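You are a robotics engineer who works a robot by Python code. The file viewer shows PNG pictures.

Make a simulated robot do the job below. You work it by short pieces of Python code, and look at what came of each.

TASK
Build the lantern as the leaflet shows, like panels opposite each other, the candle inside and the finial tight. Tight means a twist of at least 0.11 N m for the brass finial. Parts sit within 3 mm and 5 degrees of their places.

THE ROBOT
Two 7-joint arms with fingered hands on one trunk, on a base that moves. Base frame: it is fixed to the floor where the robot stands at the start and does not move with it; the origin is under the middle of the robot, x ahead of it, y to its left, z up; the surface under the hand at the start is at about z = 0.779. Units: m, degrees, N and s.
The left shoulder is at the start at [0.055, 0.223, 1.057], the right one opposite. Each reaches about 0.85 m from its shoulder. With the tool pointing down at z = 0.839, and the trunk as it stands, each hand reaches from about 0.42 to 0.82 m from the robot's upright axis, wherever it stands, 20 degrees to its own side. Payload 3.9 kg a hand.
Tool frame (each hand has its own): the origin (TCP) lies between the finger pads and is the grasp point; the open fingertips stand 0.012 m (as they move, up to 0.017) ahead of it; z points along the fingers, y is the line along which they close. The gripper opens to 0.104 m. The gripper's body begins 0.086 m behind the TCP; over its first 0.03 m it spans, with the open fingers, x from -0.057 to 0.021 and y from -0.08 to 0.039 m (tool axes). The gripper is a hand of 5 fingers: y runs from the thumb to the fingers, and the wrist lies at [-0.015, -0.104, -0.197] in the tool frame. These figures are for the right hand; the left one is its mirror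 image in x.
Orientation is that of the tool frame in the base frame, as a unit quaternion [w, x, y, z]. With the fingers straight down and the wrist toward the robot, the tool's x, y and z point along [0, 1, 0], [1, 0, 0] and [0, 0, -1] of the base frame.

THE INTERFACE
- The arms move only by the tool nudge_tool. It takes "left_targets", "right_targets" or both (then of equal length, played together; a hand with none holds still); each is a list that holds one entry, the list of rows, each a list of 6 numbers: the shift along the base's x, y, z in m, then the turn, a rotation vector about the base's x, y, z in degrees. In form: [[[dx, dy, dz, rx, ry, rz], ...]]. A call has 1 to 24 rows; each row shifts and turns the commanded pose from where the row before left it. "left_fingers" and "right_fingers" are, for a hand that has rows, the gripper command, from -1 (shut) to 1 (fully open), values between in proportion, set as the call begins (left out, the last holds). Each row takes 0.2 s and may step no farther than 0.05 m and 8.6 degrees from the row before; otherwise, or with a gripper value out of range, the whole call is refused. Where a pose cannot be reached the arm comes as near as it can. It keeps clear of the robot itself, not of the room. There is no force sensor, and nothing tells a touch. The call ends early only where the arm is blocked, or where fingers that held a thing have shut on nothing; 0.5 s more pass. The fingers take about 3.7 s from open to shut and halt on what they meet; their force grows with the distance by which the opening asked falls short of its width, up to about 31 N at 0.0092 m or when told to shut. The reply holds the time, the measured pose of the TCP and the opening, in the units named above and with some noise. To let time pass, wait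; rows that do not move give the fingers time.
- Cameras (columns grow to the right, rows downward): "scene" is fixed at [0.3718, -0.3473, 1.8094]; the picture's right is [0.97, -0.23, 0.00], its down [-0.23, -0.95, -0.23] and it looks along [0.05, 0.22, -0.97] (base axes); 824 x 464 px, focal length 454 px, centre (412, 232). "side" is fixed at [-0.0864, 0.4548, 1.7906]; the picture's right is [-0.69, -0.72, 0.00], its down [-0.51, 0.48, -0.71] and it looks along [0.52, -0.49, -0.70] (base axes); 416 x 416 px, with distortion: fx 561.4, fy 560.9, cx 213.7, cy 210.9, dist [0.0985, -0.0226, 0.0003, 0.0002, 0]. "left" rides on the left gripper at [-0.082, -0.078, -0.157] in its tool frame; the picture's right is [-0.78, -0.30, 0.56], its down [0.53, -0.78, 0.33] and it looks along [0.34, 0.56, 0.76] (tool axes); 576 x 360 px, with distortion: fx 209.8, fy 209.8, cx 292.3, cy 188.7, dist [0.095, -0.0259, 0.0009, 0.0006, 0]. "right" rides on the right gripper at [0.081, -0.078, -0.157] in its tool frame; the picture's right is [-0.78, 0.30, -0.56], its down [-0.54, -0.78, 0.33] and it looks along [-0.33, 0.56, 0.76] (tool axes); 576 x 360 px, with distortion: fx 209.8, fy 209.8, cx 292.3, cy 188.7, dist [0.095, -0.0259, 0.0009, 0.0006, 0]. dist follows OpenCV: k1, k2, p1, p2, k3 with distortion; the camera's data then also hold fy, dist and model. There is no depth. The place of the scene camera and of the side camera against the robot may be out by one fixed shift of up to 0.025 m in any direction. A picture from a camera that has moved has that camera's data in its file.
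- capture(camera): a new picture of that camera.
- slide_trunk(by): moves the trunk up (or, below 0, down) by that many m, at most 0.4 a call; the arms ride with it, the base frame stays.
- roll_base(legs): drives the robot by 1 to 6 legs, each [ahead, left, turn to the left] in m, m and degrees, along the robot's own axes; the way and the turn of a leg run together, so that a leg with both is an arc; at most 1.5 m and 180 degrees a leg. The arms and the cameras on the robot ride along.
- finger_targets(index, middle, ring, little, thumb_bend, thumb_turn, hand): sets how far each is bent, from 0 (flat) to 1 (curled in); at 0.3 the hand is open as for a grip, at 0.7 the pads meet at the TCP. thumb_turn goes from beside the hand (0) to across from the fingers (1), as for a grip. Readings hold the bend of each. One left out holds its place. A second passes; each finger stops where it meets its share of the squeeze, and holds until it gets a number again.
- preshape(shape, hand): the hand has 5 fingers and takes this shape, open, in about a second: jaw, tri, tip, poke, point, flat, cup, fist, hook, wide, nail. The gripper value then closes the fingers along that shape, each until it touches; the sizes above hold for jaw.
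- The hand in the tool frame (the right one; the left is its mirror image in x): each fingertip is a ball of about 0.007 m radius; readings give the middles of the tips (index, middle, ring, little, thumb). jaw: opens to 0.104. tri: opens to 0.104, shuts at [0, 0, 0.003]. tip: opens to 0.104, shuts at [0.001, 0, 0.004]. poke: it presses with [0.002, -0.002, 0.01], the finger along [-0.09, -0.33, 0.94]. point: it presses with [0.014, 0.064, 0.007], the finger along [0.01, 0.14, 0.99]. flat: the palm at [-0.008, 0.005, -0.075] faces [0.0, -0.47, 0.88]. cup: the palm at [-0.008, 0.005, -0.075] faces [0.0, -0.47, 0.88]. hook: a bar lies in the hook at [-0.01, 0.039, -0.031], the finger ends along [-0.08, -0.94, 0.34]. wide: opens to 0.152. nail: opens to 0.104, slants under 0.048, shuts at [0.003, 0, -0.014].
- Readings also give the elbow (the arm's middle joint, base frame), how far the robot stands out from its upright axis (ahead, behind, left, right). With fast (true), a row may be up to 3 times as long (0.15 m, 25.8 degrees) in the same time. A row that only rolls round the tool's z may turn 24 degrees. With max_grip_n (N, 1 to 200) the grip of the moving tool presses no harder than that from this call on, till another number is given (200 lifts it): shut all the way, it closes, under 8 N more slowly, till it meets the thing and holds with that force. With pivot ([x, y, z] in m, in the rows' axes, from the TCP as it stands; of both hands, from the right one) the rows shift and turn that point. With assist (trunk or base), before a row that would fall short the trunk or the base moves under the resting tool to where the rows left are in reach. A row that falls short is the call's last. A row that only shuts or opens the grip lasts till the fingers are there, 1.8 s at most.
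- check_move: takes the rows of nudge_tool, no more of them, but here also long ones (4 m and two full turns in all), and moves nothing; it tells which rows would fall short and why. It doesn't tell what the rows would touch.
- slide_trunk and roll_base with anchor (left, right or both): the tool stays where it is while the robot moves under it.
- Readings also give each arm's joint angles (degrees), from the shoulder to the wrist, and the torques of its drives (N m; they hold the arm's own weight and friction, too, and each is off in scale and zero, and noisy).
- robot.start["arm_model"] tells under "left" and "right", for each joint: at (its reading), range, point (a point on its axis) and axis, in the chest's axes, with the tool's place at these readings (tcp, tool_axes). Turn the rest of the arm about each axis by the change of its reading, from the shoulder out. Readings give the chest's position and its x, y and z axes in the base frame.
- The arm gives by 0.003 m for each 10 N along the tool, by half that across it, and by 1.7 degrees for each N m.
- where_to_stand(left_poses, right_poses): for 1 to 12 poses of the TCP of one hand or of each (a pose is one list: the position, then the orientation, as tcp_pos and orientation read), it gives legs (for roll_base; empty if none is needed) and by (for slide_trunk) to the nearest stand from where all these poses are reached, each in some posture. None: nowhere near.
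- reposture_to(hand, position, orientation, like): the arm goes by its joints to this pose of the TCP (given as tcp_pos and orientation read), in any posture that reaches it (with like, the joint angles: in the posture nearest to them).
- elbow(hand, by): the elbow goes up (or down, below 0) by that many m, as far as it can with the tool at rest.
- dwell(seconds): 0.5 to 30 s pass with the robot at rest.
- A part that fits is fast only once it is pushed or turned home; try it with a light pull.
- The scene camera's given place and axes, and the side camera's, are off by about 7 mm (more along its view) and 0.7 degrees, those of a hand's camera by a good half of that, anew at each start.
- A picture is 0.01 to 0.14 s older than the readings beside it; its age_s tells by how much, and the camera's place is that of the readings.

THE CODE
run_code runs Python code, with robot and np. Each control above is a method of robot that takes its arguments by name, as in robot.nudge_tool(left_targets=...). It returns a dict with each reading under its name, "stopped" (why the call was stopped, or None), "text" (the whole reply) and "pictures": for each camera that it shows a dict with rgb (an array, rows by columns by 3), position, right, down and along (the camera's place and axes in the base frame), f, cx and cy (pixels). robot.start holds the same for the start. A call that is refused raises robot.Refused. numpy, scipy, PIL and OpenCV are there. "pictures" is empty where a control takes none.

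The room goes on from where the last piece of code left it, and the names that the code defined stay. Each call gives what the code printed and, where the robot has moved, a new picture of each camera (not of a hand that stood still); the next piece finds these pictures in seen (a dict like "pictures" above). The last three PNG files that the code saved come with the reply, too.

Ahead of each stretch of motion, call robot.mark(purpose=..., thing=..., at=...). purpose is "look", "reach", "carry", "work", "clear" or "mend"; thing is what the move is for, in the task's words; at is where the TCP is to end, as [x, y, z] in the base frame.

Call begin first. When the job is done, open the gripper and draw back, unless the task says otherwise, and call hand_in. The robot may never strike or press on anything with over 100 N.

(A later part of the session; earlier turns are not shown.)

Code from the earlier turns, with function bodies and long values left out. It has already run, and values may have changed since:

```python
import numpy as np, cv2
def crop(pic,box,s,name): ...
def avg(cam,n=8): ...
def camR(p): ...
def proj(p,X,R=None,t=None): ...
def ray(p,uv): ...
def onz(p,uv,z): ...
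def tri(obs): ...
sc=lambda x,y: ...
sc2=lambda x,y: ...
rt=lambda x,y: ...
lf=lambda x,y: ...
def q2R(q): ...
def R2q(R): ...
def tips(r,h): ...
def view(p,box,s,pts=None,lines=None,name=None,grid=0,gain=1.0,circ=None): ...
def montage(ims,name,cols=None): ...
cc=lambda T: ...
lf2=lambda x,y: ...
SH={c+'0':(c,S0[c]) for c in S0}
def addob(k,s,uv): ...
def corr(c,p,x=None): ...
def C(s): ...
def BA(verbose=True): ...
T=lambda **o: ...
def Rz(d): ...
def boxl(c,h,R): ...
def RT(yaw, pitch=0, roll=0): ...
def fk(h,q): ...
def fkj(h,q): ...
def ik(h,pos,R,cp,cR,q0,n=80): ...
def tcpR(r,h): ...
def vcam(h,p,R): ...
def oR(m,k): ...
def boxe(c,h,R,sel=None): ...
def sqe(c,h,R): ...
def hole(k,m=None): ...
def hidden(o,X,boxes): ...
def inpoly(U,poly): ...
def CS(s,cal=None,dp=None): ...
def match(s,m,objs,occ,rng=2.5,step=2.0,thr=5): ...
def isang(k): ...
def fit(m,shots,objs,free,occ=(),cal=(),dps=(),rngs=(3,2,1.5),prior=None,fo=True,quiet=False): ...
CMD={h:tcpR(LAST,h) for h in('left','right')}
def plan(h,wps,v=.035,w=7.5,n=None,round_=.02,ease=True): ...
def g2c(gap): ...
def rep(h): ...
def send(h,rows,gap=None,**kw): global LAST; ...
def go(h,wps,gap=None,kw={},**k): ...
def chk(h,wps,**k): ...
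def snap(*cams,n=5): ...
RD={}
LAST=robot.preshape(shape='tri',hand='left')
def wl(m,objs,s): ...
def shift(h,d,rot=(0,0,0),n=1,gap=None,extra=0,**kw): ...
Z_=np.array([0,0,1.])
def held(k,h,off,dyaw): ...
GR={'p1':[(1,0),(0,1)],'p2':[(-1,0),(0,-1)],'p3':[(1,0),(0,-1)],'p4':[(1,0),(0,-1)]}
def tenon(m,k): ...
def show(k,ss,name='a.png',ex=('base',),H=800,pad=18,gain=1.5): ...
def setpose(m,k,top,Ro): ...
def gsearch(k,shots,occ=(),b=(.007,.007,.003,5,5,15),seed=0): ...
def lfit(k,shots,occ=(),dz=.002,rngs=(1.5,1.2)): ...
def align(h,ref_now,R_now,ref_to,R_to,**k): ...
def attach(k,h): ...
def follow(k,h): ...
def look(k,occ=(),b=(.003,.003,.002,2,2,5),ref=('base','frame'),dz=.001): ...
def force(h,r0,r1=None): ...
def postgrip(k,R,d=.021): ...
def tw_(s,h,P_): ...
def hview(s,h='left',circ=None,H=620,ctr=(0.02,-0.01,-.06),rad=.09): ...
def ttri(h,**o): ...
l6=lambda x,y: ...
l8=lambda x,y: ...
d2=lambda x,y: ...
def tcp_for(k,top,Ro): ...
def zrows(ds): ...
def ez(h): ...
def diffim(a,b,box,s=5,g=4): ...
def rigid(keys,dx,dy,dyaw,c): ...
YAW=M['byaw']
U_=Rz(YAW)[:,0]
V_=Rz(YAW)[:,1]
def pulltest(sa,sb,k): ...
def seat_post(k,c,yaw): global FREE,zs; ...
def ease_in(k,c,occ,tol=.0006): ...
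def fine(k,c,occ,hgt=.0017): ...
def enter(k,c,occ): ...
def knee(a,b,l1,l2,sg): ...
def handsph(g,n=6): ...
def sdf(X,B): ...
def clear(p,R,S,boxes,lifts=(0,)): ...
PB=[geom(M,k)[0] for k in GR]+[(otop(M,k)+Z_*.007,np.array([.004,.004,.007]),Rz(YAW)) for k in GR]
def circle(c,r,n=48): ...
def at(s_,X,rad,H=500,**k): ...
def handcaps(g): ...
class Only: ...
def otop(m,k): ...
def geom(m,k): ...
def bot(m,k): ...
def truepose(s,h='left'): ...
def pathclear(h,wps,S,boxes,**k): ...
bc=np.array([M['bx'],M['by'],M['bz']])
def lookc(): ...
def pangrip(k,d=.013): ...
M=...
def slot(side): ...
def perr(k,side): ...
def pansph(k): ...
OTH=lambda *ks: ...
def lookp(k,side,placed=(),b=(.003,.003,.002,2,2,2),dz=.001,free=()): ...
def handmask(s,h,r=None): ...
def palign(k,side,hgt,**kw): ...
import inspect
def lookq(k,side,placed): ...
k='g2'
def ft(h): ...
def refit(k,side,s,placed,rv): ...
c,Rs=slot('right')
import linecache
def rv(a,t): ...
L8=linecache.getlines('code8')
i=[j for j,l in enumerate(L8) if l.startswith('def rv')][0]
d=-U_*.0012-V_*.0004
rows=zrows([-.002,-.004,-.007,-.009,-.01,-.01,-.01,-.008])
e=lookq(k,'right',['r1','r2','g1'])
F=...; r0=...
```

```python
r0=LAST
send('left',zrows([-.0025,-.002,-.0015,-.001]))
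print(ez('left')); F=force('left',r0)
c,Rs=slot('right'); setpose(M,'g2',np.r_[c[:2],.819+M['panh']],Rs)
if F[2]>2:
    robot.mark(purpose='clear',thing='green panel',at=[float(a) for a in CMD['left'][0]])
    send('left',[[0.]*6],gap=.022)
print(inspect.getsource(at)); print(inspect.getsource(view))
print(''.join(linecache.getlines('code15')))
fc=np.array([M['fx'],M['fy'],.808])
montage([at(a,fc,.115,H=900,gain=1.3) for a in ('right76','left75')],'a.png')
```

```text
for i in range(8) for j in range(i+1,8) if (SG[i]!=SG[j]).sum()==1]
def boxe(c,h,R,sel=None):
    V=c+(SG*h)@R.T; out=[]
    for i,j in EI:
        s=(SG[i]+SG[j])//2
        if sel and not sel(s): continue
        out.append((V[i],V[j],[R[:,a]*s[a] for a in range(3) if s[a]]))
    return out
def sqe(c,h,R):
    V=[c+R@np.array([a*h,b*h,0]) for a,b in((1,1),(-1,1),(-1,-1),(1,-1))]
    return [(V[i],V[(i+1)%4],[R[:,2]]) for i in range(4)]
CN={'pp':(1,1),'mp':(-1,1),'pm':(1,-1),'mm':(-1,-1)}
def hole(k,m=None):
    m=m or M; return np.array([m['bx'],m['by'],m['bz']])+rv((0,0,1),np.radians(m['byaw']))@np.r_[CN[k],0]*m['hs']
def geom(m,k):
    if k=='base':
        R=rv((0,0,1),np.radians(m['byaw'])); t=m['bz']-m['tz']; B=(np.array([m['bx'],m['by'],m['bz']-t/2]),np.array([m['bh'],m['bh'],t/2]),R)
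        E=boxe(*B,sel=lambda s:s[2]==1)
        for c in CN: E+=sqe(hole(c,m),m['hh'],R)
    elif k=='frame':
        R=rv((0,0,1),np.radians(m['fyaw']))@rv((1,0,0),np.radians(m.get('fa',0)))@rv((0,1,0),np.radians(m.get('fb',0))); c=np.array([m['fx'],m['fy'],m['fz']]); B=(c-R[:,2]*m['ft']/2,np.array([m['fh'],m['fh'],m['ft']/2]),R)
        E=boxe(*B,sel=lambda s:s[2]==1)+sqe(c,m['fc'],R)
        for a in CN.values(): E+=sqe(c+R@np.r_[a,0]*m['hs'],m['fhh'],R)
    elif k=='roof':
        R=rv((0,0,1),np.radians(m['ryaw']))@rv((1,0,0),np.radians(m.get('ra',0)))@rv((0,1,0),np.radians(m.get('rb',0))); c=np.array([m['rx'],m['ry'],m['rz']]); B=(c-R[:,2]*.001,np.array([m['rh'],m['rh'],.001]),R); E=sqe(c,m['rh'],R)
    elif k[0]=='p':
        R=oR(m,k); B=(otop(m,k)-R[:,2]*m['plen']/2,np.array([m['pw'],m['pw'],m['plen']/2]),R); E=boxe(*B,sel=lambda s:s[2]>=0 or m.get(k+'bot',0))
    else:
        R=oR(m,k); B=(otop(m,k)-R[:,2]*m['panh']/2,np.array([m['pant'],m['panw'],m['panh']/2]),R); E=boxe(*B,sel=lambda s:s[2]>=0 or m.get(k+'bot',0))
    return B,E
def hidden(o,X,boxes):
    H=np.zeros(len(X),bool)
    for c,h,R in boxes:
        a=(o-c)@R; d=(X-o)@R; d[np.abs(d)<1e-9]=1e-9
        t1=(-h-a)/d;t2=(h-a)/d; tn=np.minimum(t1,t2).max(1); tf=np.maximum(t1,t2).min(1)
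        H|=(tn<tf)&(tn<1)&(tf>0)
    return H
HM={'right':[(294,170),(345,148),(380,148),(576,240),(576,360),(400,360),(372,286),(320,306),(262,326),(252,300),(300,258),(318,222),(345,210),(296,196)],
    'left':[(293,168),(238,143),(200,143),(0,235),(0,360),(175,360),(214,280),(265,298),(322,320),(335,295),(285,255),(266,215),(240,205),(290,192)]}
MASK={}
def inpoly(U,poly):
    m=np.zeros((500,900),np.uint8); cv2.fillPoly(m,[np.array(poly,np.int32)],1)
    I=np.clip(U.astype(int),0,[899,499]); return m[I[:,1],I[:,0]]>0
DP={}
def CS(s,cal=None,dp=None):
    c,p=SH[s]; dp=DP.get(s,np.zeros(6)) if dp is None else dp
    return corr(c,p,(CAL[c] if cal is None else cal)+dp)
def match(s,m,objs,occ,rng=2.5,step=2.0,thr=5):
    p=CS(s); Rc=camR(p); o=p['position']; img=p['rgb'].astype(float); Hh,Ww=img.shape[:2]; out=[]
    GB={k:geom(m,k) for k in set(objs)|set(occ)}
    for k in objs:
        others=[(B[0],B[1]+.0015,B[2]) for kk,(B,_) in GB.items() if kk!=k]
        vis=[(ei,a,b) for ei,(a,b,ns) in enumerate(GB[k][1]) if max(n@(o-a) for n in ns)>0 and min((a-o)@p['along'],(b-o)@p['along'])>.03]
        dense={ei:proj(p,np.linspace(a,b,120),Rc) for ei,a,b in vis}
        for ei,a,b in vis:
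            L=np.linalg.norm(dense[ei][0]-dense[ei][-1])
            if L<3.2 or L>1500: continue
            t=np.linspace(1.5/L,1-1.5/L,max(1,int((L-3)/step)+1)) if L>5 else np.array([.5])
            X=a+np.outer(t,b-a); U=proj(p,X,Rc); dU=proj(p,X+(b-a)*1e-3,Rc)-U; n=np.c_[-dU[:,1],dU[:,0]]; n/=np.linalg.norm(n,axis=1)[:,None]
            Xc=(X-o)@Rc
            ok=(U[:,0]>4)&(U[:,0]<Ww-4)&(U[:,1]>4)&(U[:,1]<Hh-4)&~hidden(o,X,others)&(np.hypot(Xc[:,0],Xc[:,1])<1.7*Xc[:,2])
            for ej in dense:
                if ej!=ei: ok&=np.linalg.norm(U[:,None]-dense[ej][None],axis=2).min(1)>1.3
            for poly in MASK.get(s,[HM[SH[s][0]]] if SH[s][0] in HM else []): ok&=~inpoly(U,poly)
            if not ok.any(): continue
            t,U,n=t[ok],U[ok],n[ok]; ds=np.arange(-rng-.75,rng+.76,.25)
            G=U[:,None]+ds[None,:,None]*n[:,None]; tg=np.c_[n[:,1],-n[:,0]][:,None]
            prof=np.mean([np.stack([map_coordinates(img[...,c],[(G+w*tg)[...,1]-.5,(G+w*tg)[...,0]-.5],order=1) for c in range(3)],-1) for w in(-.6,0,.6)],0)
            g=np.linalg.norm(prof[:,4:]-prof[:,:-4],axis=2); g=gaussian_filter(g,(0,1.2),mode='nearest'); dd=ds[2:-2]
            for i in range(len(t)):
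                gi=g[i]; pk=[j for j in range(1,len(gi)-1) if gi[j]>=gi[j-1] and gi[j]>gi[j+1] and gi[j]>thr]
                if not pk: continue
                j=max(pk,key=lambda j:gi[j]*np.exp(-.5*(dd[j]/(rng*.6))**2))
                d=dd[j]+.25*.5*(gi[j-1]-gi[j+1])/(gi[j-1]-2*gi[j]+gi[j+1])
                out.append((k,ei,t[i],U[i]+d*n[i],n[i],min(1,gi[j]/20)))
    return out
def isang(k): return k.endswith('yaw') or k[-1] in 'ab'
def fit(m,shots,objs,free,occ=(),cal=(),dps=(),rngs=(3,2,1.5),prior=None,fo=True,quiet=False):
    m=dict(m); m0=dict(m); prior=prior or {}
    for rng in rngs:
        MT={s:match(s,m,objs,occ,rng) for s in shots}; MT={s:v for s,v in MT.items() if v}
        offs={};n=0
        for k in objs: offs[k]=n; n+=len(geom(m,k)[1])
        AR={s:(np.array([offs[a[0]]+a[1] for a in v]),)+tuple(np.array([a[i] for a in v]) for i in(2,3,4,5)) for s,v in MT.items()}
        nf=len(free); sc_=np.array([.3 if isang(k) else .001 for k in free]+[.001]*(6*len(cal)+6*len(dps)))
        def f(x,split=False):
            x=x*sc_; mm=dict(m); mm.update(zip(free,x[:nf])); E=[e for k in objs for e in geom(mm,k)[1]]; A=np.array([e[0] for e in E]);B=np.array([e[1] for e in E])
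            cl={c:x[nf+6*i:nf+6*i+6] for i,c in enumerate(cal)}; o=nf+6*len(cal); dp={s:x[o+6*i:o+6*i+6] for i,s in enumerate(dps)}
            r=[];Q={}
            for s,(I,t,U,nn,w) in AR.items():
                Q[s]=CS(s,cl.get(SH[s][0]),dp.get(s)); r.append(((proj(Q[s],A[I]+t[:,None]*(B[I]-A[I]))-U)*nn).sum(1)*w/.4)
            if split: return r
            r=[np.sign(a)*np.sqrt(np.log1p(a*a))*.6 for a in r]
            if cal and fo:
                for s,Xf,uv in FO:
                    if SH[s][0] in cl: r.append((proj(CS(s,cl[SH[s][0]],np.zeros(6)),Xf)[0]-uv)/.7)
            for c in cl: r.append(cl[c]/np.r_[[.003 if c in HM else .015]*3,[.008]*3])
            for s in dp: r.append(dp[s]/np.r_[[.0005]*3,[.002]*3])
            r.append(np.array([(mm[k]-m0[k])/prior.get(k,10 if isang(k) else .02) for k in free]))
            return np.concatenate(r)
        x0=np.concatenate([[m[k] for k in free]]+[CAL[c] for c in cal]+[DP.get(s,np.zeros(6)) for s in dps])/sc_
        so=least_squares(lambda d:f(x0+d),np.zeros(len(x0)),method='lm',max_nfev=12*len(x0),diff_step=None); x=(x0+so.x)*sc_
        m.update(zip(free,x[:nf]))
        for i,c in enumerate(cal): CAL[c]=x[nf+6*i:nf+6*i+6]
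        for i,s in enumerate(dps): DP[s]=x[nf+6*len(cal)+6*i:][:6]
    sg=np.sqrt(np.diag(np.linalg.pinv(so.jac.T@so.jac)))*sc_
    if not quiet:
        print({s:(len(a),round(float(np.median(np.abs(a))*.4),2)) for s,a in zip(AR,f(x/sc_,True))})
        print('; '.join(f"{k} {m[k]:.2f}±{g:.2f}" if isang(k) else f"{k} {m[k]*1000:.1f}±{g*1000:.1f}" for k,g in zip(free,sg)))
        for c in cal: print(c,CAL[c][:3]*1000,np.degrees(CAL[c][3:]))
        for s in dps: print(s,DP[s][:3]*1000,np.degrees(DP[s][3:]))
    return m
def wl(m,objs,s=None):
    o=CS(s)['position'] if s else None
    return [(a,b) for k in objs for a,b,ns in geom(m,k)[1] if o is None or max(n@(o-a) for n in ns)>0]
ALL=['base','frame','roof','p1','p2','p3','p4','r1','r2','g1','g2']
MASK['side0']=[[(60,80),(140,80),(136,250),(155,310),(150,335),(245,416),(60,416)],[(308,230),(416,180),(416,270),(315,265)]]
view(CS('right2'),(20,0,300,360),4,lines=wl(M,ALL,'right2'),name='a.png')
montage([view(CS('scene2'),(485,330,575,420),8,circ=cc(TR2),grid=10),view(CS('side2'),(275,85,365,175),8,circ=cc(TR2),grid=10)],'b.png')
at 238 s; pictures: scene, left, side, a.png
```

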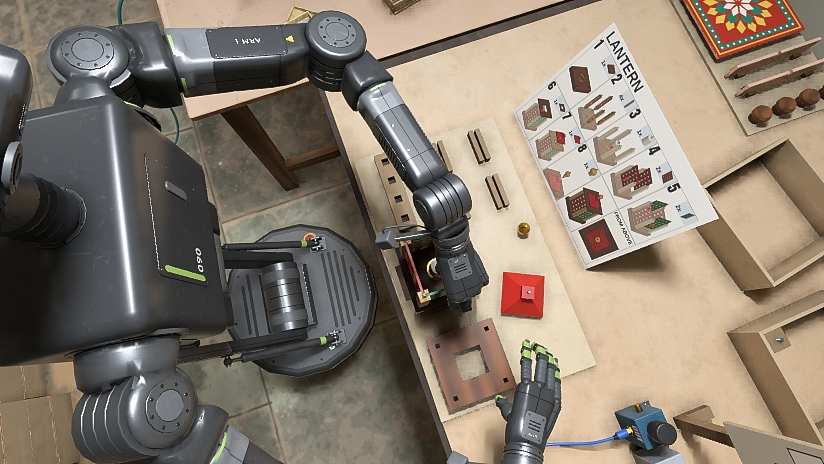

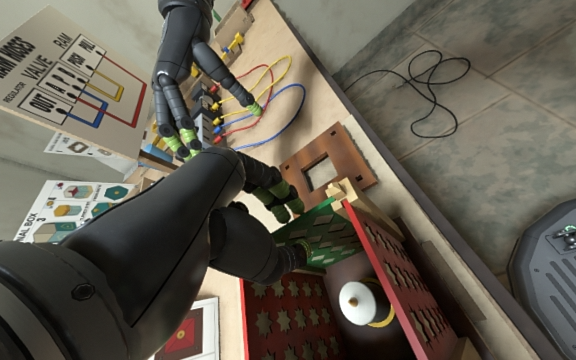

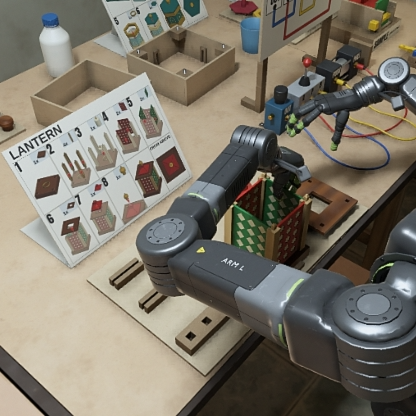

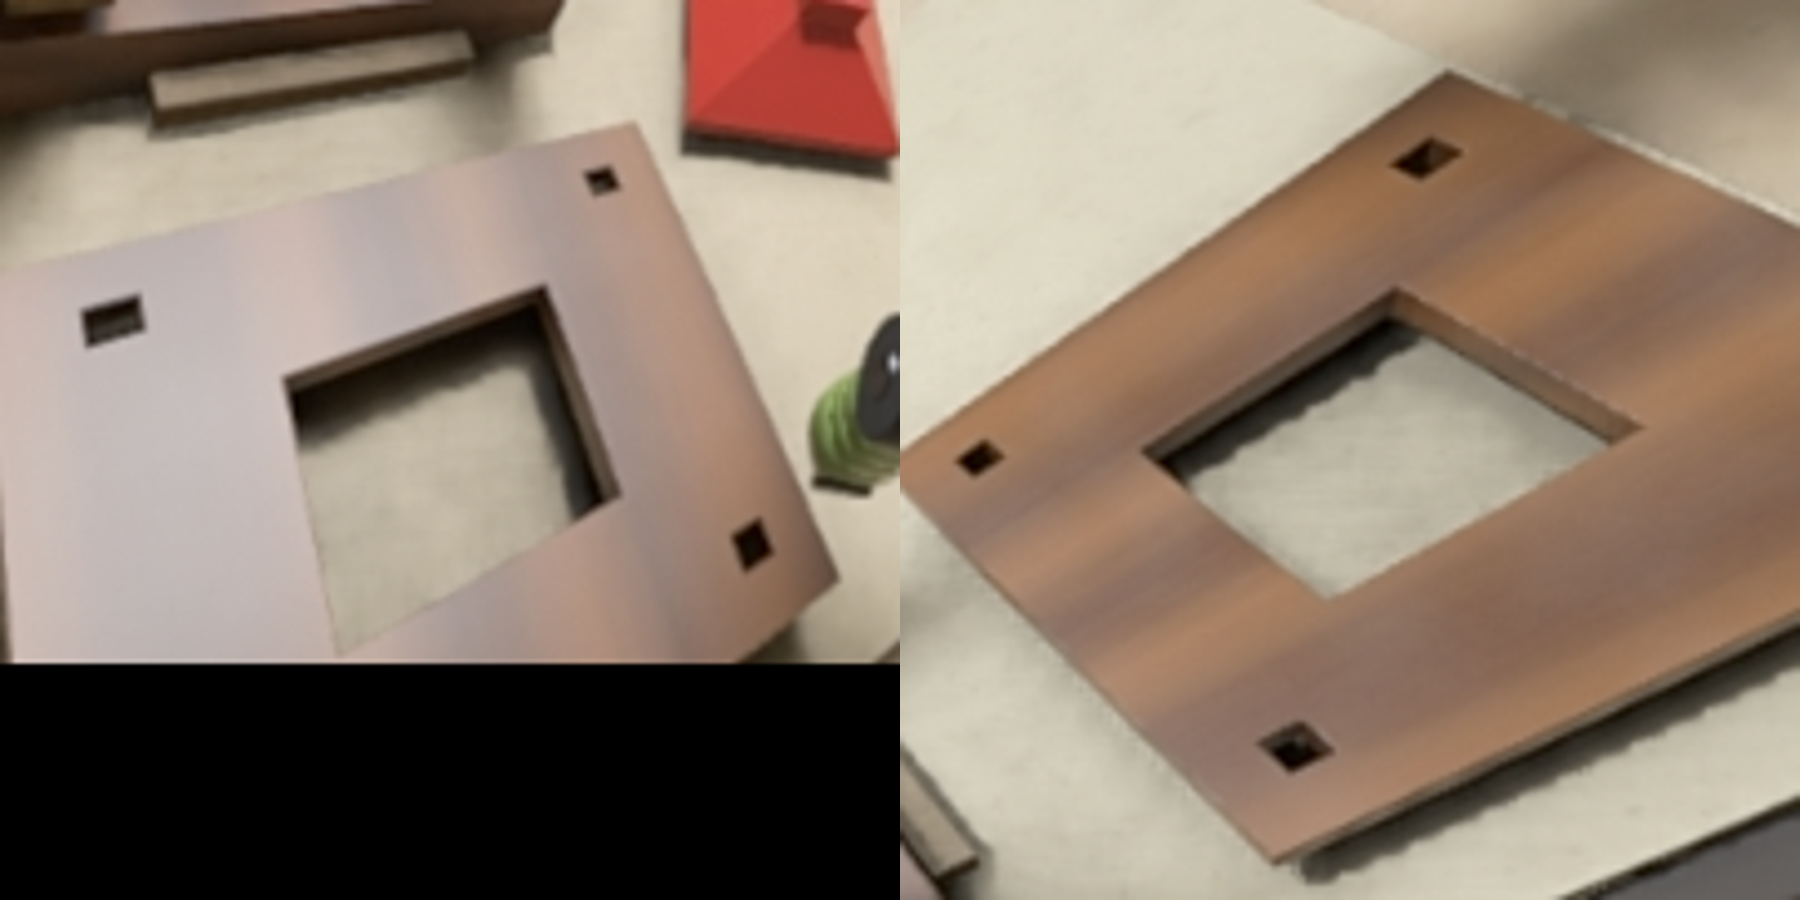

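```python
print(F, LAST['left_finger_gap'], M['ft'],M['fz'],M['tz'],M['fh'],M['fc'],M['fhh'])
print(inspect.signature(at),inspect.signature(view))
Rf=Rz(M['fyaw']); ct=np.array([M['fx'],M['fy'],M['fz']])
def tick(p,n=6): 
    return [(p,p-Z_*.004*n)]+[(p-Z_*.004*i,p-Z_*.004*i+U_*.002-V_*.002) for i in range(n+1)]
cn=ct+Rf@np.array([-.075,.075,0]); ci=ct+Rf@np.array([.03,-.03,0]); ci2=ct+Rf@np.array([.03,.03,0])
montage([at('left75',cn-Z_*.01,.035,H=600,gain=1.8,lines=tick(cn)),at('left75',ci-Z_*.01,.035,H=600,gain=1.8,lines=tick(ci)),at('right76',ci2-Z_*.01,.035,H=600,gain=2.2,lines=tick(ci2))],'a.png')
montage([view(CS('left69'),(235,0,440,200),4),view(CS('left86'),(250,0,480,200),4)],'b.png')
s=snap('side',n=8)
montage([at(s[0],fc,.12,H=800,gain=1.6),at('side76' if 'side76' in SH else 'side68',fc,.12,H=800,gain=1.6)],'c.png')
```

```text
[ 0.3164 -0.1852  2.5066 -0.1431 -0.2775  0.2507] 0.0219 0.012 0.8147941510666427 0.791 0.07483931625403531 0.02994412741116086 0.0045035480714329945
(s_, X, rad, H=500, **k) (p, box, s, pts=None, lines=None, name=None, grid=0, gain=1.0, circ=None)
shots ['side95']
at 238 s; pictures: a.png, b.png, c.png
```

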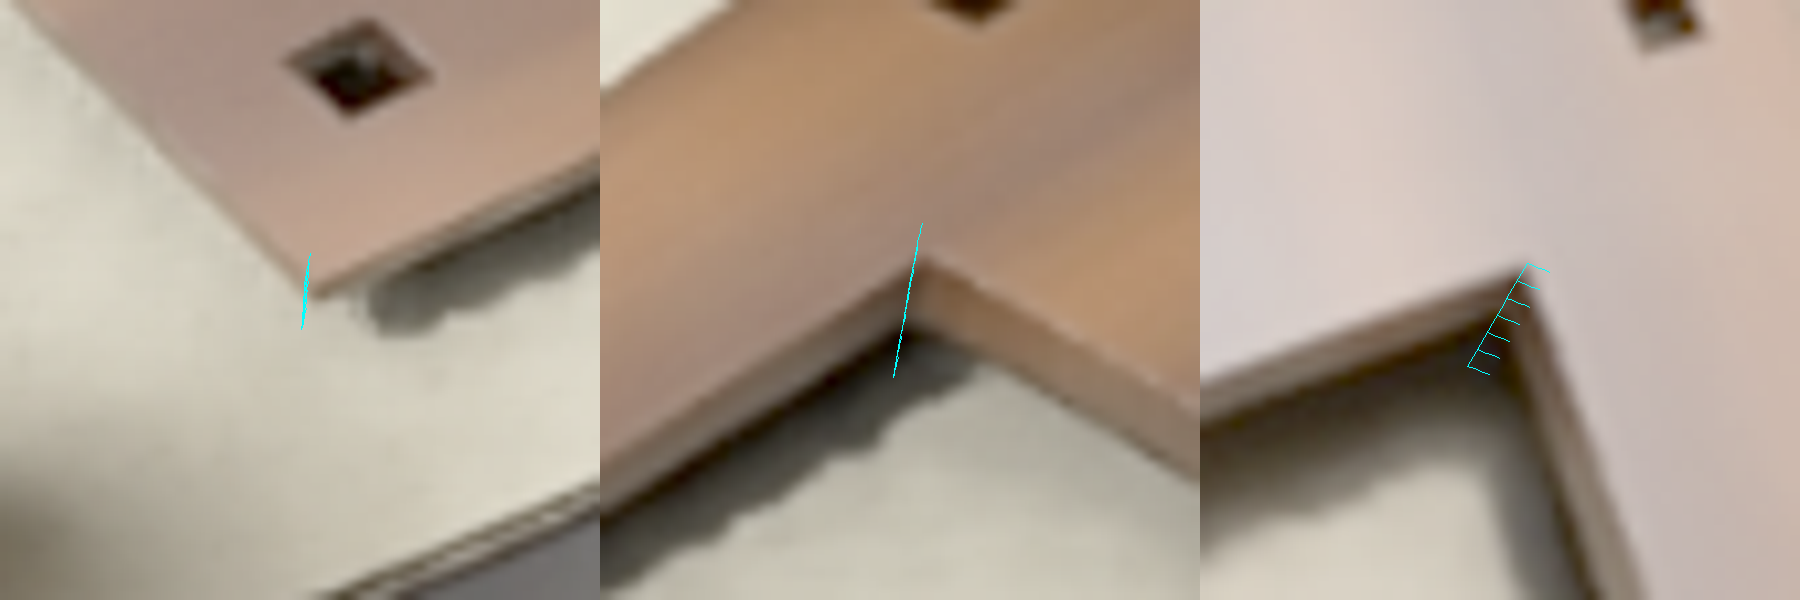

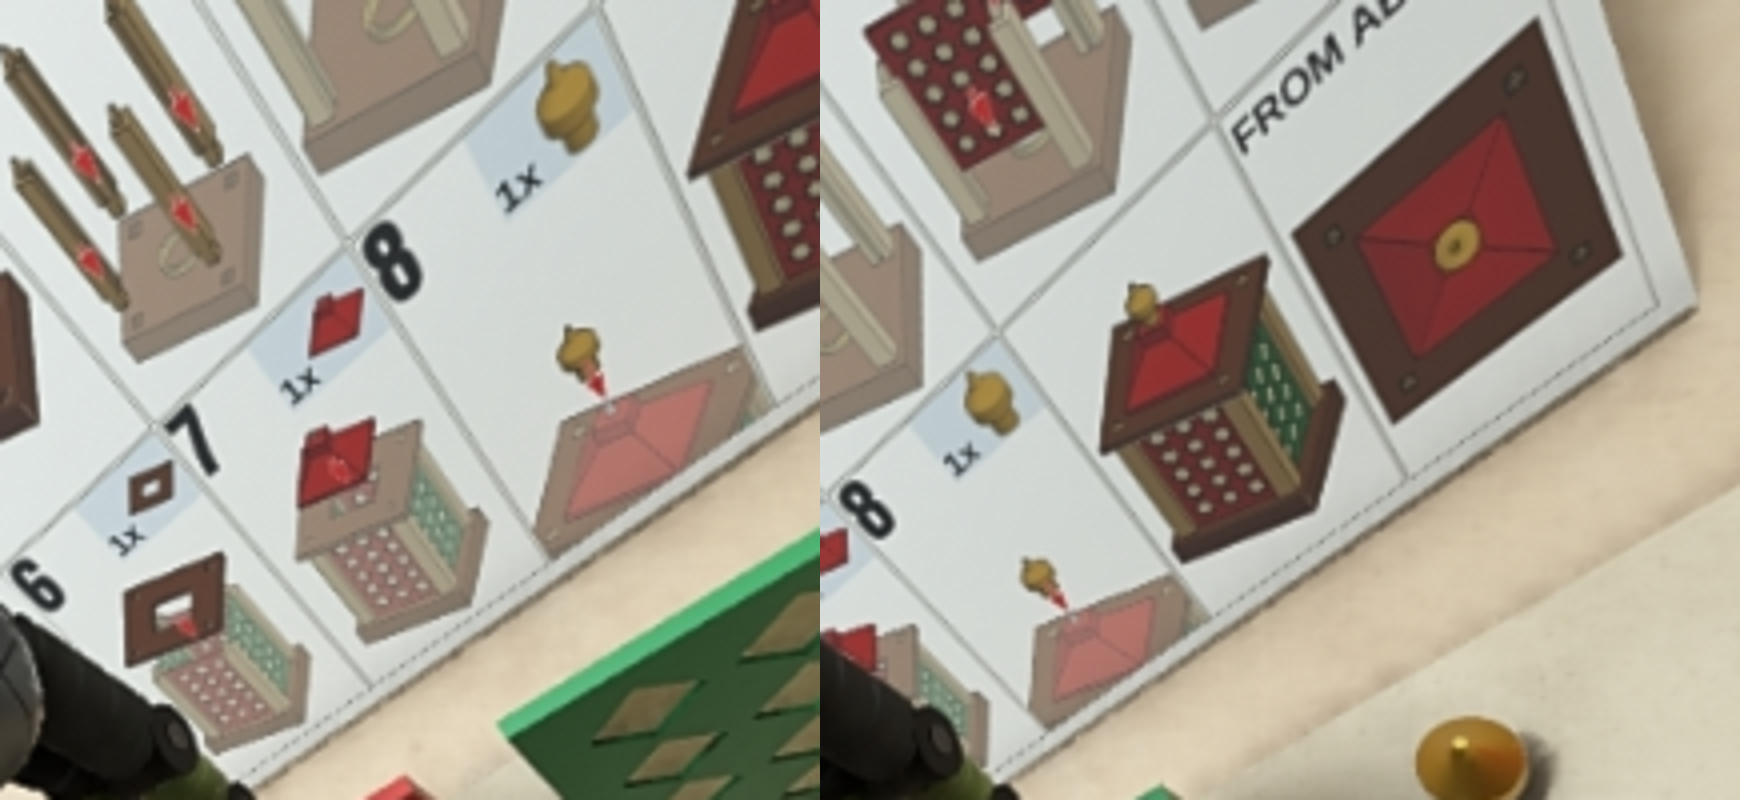

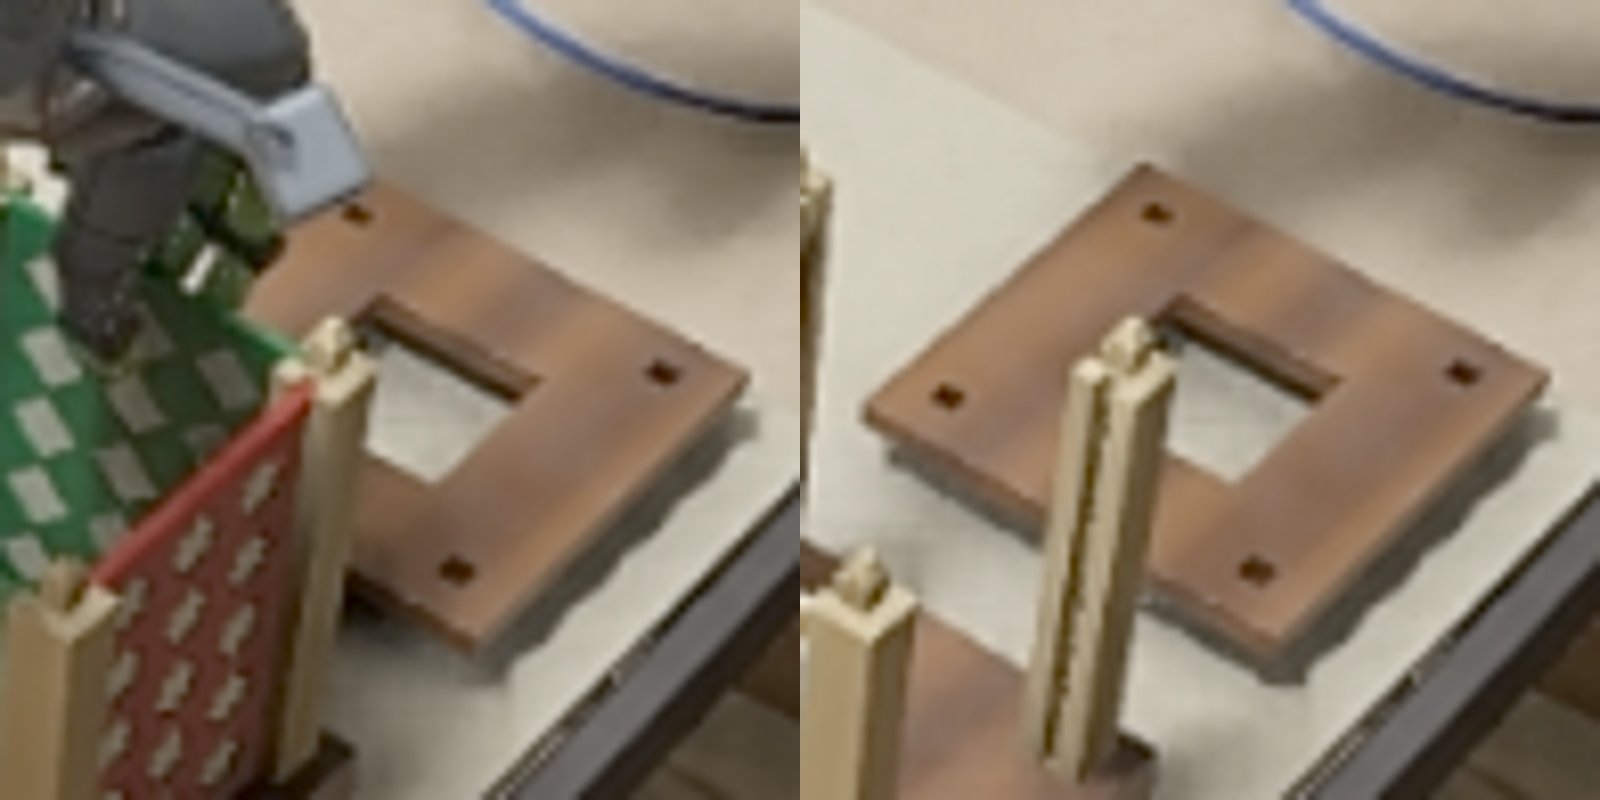

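```python
fin=np.array([.6826,-.1675,.815])
print(LAST['text'])
shots=['left86','left85','left76','left83','left82','right88','left69','left88']
montage([at(a,fin,.032,H=450,gain=1.3,grid=5) for a in shots[:4]],'a.png')
montage([at(a,fin,.032,H=450,gain=1.3,grid=5) for a in shots[4:]],'b.png')
```

```text
time_s: 238.0
left_tcp_pos: [0.4725, -0.2712, 0.9559]
left_orientation: [0.028, 0.998, 0.059, 0.011]
left_finger_gap: 0.0219
left_shape: tri
left_bend: [0.61, 0.62, 0.96, 0.97, 0.61, 1.0]
left_fingertips: [[-0.0085, 0.0182, 0.0039], [0.0092, 0.018, 0.0045], [0.0251, -0.0064, -0.0566], [0.0376, -0.0078, -0.0633], [0.0, -0.0191, 0.0028]]
left_joint angles: [72.7, 8.3, -85.6, 81.6, 80.4, -49.5, -13.9]
left_joint torques: [17.2, -2.27, 6.95, -0.13, -0.34, 0.38, -0.18]
left_elbow: [0.362, 0.1299, 1.1594]
right_tcp_pos: [0.5408, -0.4448, 0.9699]
right_orientation: [-0.006, 0.317, 0.92, 0.232]
right_finger_gap: 0.1036
right_shape: jaw
right_bend: [0.3, 0.3, 0.3, 0.3, 0.3, 0.97]
right_fingertips: [[0.0063, 0.0582, 0.0028], [-0.0109, 0.0591, 0.0043], [-0.0272, 0.0586, -0.0002], [-0.0427, 0.0573, -0.0187], [0.0, -0.0587, 0.0013]]
right_joint angles: [25.1, 43.9, -5.1, 77.7, 99.1, -73.5, -55.8]
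right_joint torques: [10.39, 10.61, 6.0, 5.02, 0.97, 0.44, -0.04]
right_elbow: [0.1656, -0.568, 1.0528]
left joints allow a turn about the tool's z of: [70.0, -130.0]
trunk travel left (down, up): [-0.369, 0.022]
robot x, y, heading: [0.0382, -0.1235, 0.2]
stands out: [0.578, 0.318, 0.311, 0.551]
chest position: [0.0114, -0.1241, 1.2556]
chest axes: [[1.0, 0.0001, -0.0039], [0.0, 1.0, 0.002], [0.0039, -0.002, 1.0]]
at 238 s; pictures: a.png, b.png
```

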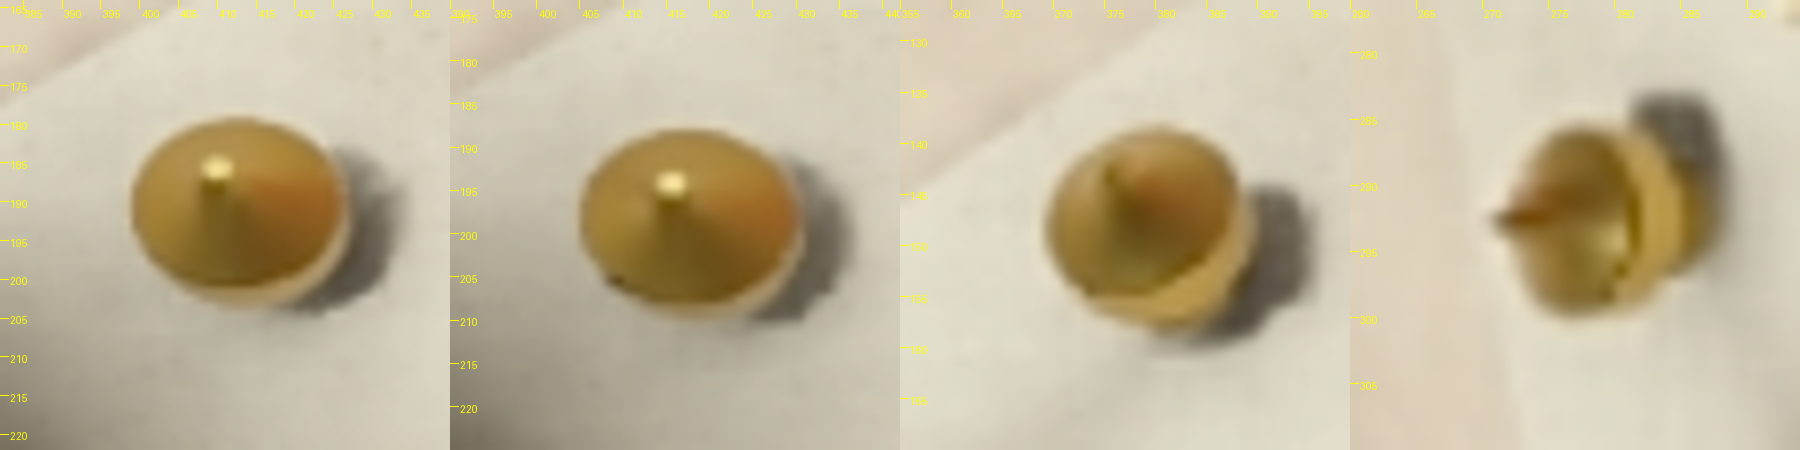

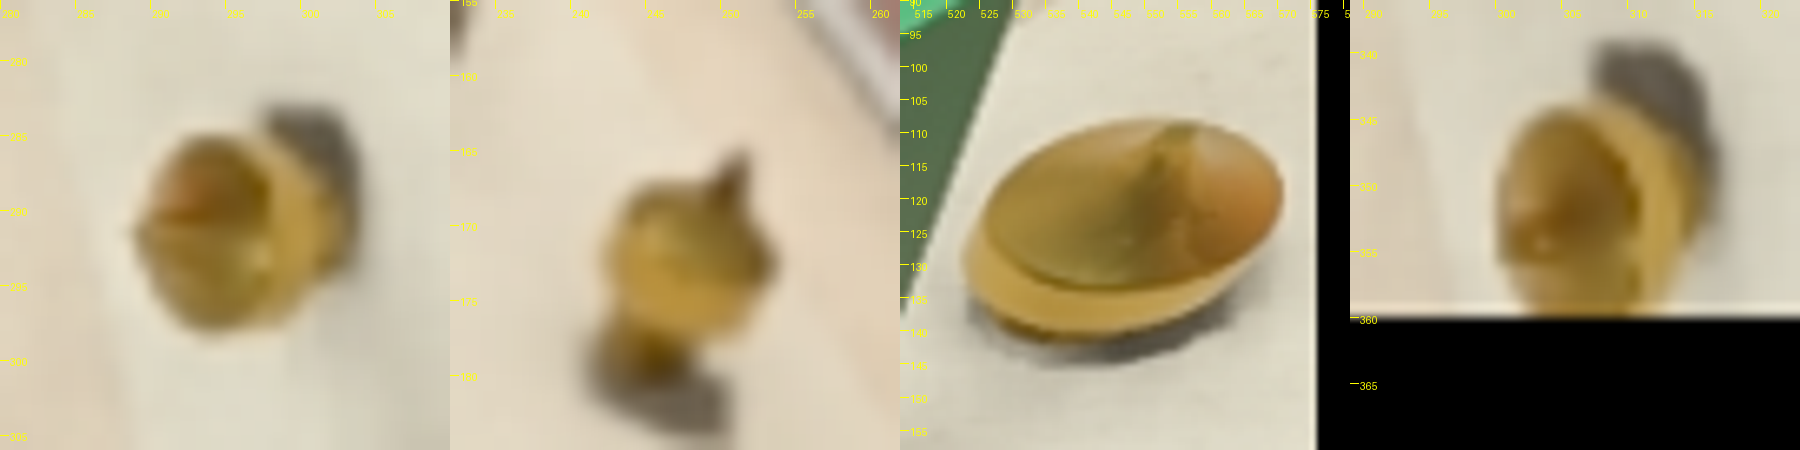

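```python
def finl(x,y,z0=.791,Ro=np.eye(3)):
    o=np.array([x,y,z0]); L=circle(np.array([0,0,0.]),.0085)+circle(np.array([0,0,.0185]),.0135)+circle(np.array([0,0,.0285]),.0135)+circle(np.array([0,0,.046]),.001,8)
    return [(o+Ro@a,o+Ro@b) for a,b in L]
montage([at(a,fin,.032,H=450,gain=1.3,lines=finl(.6826,-.1675)) for a in ('left86','left76','left83','right88')],'a.png')
SL=handsph(.05); SR=SL*[-1,1,1,1]
FB=[(np.r_[bc[:2],.975],np.array([.075,.075,.007]),Rz(YAW)),(np.r_[bc[:2],.9],np.array([.066,.066,.08]),Rz(YAW)),(np.r_[bc[:2],1.0],np.array([.03,.03,.03]),Rz(YAW))]
cp=np.array(LAST['chest position']); cR=np.array(LAST['chest axes']).T
for h,S,yaws,q0 in(('left',SL,(-130,-110,-90,-70,-50,-30,0),LAST['left_joint angles']),('right',SR,(-20,0,30,60,80,100,120),LAST['right_joint angles'])):
    for y in yaws:
        R=RT(y); out=[]
        for dc in((0,0,0),(0,0,-.1),(0,0,-.2),(.05,0,0),(.1,0,0)):
            q,er=ik(h,fin,R,cp+dc,cR,q0); out.append((int(er),int(q[3])))
        print(h,y,'clear',int(1000*clear(fin,R,S,FB)),out)
top=np.r_[bc[:2],1.05]
for h,q0 in(('left',LAST['left_joint angles']),('right',LAST['right_joint angles'])):
    for sg in(1,-1):
        q=q0
        for y in np.arange(0,200,20)*sg+(-80 if h=='left' else 50):
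            q,er=ik(h,top,RT(y),cp,cR,q); print(h,y,int(er),q.round(0))
            if er>5: break
```

```text
left -130 clear 101 [(143, 4), (114, 4), (100, 4), (99, 14), (56, 14)]
left -110 clear 96 [(122, 2), (89, 2), (73, 2), (75, 2), (27, 14)]
left -90 clear 56 [(95, 16), (58, 16), (39, 16), (28, 19), (0, 27)]
left -70 clear 20 [(69, 14), (24, 14), (3, 2), (8, 12), (0, 49)]
left -50 clear 4 [(37, 14), (0, 28), (0, 40), (0, 38), (0, 60)]
left -30 clear 4 [(7, 14), (0, 41), (0, 50), (0, 47), (0, 65)]
left 0 clear 9 [(5, 2), (0, 41), (0, 50), (0, 47), (0, 64)]
right -20 clear 10 [(0, 32), (0, 51), (0, 59), (0, 56), (0, 72)]
right 0 clear 7 [(0, 40), (0, 57), (0, 64), (0, 61), (0, 76)]
right 30 clear 9 [(0, 35), (0, 54), (0, 61), (0, 59), (0, 75)]
right 60 clear 4 [(22, 2), (0, 32), (0, 43), (0, 42), (0, 63)]
right 80 clear 18 [(55, 15), (21, 2), (5, 2), (1, 13), (0, 50)]
right 100 clear 44 [(86, 14), (54, 15), (40, 2), (38, 15), (0, 28)]
right 120 clear 79 [(111, 14), (85, 14), (67, 17), (68, 14), (22, 14)]
left -80 0 [ 75.  15. -72.  92.  80. -67.  -8.]
left -60 0 [ 78.  16. -77.  99.  66. -67.  22.]
left -40 0 [ 81.  15. -82. 103.  55. -73.  50.]
left -20 0 [ 86.  10. -87. 104.  51. -83.  75.]
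left 0 0 [ 91.   4. -92. 100.  54. -92.  96.]
left 20 0 [ 96.  -3. -97.  93.  62. -98. 115.]
left 40 0 [  99.   -9. -101.   84.   72. -104.  130.]
left 60 0 [  99.  -15. -103.   72.   82. -109.  143.]
left 80 0 [  98.  -19. -103.   59.   89. -115.  155.]
left 100 11 [  98.  -23. -108.   46.  101. -115.  165.]
left -80 0 [ 75.  15. -72.  92.  80. -67.  -8.]
left -100 0 [ 75.  11. -69.  82.  93. -74. -35.]
left -120 0 [ 76.   6. -68.  70. 101. -84. -58.]
left -140 0 [ 79.  -1. -70.  57. 106. -96. -80.]
left -160 0 [  82.   -9.  -71.   44.  106. -108. -101.]
left -180 10 [  86.  -18.  -78.   29.  105. -115. -125.]
right 50 0 [ 69.  45. -65. 116.  70. -69.  17.]
right 70 0 [ 69.  44. -64. 109.  85. -68. -11.]
right 90 0 [ 69.  40. -62. 100.  97. -76. -36.]
right 110 0 [ 72.  35. -64.  91. 106. -85. -57.]
right 130 0 [ 76.  30. -68.  82. 112. -95. -76.]
right 150 0 [  80.   24.  -74.   74.  115. -104.  -95.]
right 170 0 [  84.   19.  -80.   69.  116. -112. -112.]
right 190 2 [  89.   15.  -91.   67.  117. -115. -131.]
right 210 4 [  95.   11. -100.   69.  116. -115. -150.]
right 230 3 [  99.    9. -105.   75.  110. -115. -166.]
right 50 0 [ 69.  45. -65. 116.  70. -69.  17.]
right 30 0 [ 75.  44. -74. 121.  57. -74.  46.]
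right 10 0 [ 81.  40. -81. 123.  50. -85.  72.]
right -10 0 [ 88.  34. -90. 122.  51. -95.  96.]
right -30 0 [  96.   27.  -98.  117.   60. -101.  118.]
right -50 0 [ 102.   19. -105.  109.   73. -104.  137.]
right -70 0 [ 106.   13. -110.  101.   86. -105.  153.]
right -90 0 [ 108.    9. -114.   91.   99. -105.  165.]
right -110 9 [ 113.    4. -125.   82.  117. -100.  172.]
at 238 s; pictures: a.png
```

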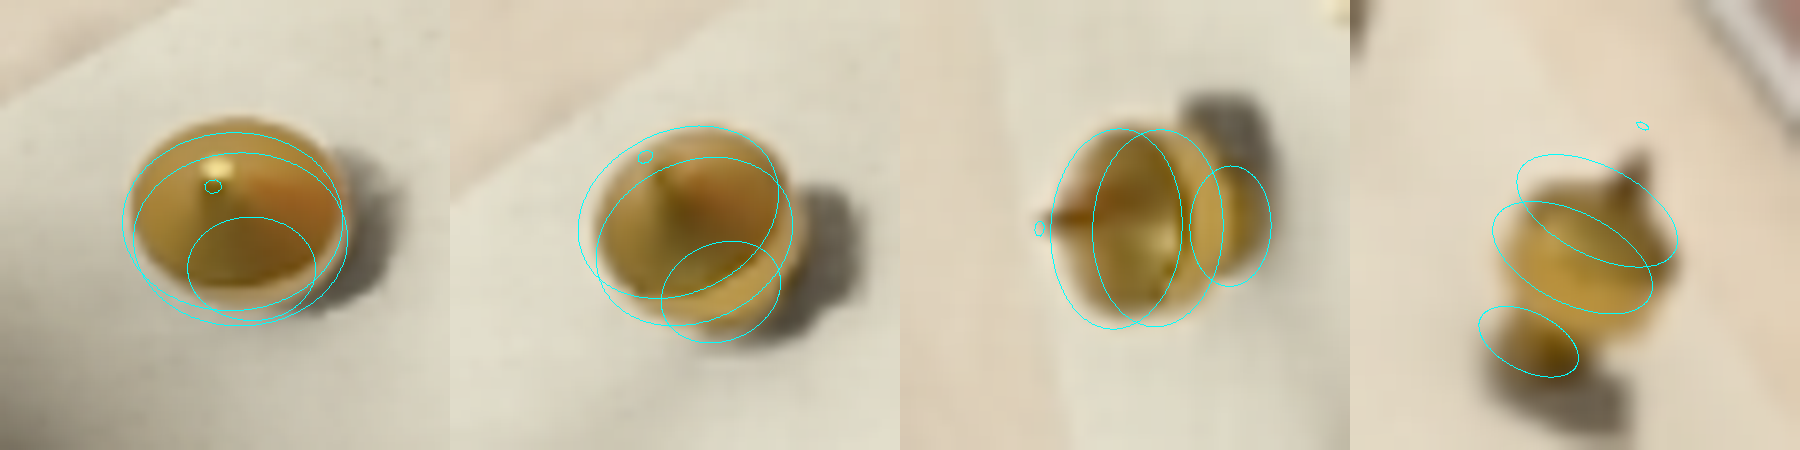

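```python
def camat(h,pos,R,ref):
    i=int(''.join(ch for ch in ref if ch.isdigit())); p_,R_=tcpR(RD[i],h); c_=dict(CS(ref)); D=R@R_.T
    c_['position']=pos+D@(c_['position']-p_)
    for a in('right','down','along'): c_[a]=D@c_[a]
    return c_
C0=np.r_[bc[:2],0]
def lant_lines():
    L=wl(M,['base',*GR])+[(a,b) for a,b,_ in boxe(C0+Z_*.995,np.array([.075,.075,.006]),Rz(YAW))]+[(a,b) for a,b,_ in boxe(C0+Z_*1.04,np.array([.012,.012,.012]),Rz(YAW))]
    return L
ims=[]
for (u,v,z,y,pi,ro) in((.06,.20,.97,-40,-30,-10),(.09,.19,.98,-40,-35,-10),(.09,.17,.97,-55,-30,-10)):
    P_=C0+U_*u+V_*v+Z_*z; R=RT(y,pi,ro); cm=camat('left',P_,R,'left94'); cm['rgb']=(seen['left']['rgb'] if 'left' in seen else cm['rgb'])//2
    q,er=ik('left',P_,R,cp,cR,LAST['left_joint angles']); print(P_,cm['position'],int(er),q.round(0),int(1000*clear(P_,R,handsph(.022),FB)))
    ims.append(view(cm,(0,0,576,360),1,lines=lant_lines()))
montage(ims,'a.png')
ims=[]
for y in(5,95):
    R=RT(y); P_=C0+Z_*.995-R[:,1]*.0525; cm=camat('right',P_,R,'right94'); cm['rgb']=cm['rgb']//2
    q,er=ik('right',P_,R,cp,cR,LAST['right_joint angles']); print(y,int(er),q.round(0))
    P2=np.array([M['fx'],M['fy'],.812])-R[:,1]*.0525; q,er=ik('right',P2,R,cp,cR,LAST['right_joint angles']); print(y,int(er),q.round(0),int(1000*clear(P2,R,handsph(.065)*[-1,1,1,1],PB+OTH('g2','r2'))))
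    ims.append(view(cm,(0,0,576,360),1.5,lines=lant_lines()))
montage(ims,'b.png')
```

```text
[ 0.5128 -0.0089  0.97  ] [0.3641 0.0474 1.0755] 0 [ 40.  55. -59. 110.  63. -20.   7.] 98
Traceback (most recent call last):
  File "code120", line 14, in <module>
    ims.append(view(cm,(0,0,576,360),1,lines=lant_lines()))
                                             ~~~~~~~~~~^^
  File "code120", line 8, in lant_lines
    L=wl(M,['base',*GR])+[(a,b) for a,b,_ in boxe(C0+Z_*.995,np.array([.075,.075,.006]),Rz(YAW))]+[(a,b) for a,b,_ in boxe(C0+Z_*1.04,np.array([.012,.012,.012]),Rz(YAW))]
      ~~^^^^^^^^^^^^^^^^
TypeError: wl() missing 1 required positional argument: 's'
at 238 s; pictures: none, as the robot has not moved
```

```python
def lant_lines():
    return [(a,b) for k_ in ['base',*GR] for a,b,_ in geom(M,k_)[1]]+[(a,b) for a,b,_ in boxe(C0+Z_*.995,np.array([.075,.075,.006]),Rz(YAW))]+[(a,b) for a,b,_ in boxe(C0+Z_*1.04,np.array([.012,.012,.012]),Rz(YAW))]
ims=[]
for (u,v,z,y,pi,ro) in((.06,.20,.97,-40,-30,-10),(.09,.19,.98,-40,-35,-10),(.09,.17,.97,-55,-30,-10)):
    P_=C0+U_*u+V_*v+Z_*z; R=RT(y,pi,ro); cm=camat('left',P_,R,'left94'); cm['rgb']=cm['rgb']//2
    q,er=ik('left',P_,R,cp,cR,LAST['left_joint angles']); print(P_,cm['position'],int(er),q.round(0),int(1000*clear(P_,R,handsph(.022),FB)))
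    ims.append(view(cm,(0,0,576,360),1,lines=lant_lines()))
montage(ims,'a.png')
ims=[]
for y in(5,95):
    R=RT(y); P_=C0+Z_*.995-R[:,1]*.0525; cm=camat('right',P_,R,'right94'); cm['rgb']=cm['rgb']//2
    q,er=ik('right',P_,R,cp,cR,LAST['right_joint angles']); print(y,int(er),q.round(0))
    P2=np.array([M['fx'],M['fy'],.812])-R[:,1]*.0525; q,er=ik('right',P2,R,cp,cR,LAST['right_joint angles']); print(y,int(er),q.round(0),int(1000*clear(P2,R,handsph(.065)*[-1,1,1,1],PB+OTH('g2','r2'))))
    ims.append(view(cm,(0,0,576,360),1.5,lines=lant_lines()))
montage(ims,'b.png')
```

```text
[ 0.5128 -0.0089  0.97  ] [0.3641 0.0474 1.0755] 0 [ 40.  55. -59. 110.  63. -20.   7.] 98
[ 0.5436 -0.0162  0.98  ] [0.3883 0.0456 1.072 ] 0 [ 43.  53. -61. 104.  72. -14.  -3.] 91
[ 0.5453 -0.0362  0.97  ] [0.4163 0.0567 1.0755] 0 [ 32.  35. -33.  93.  90. -49. -38.] 69
5 0 [ 61.  39. -73. 132.  35. -96.  77.]
5 0 [  1.  51. -25. 111.  26. -53.  34.] 71
95 0 [ 60.  44. -58.  95.  98. -78. -52.]
95 0 [  41.   43.  -40.   55.   93.  -85. -101.] 136
at 238 s; pictures: a.png, b.png
```

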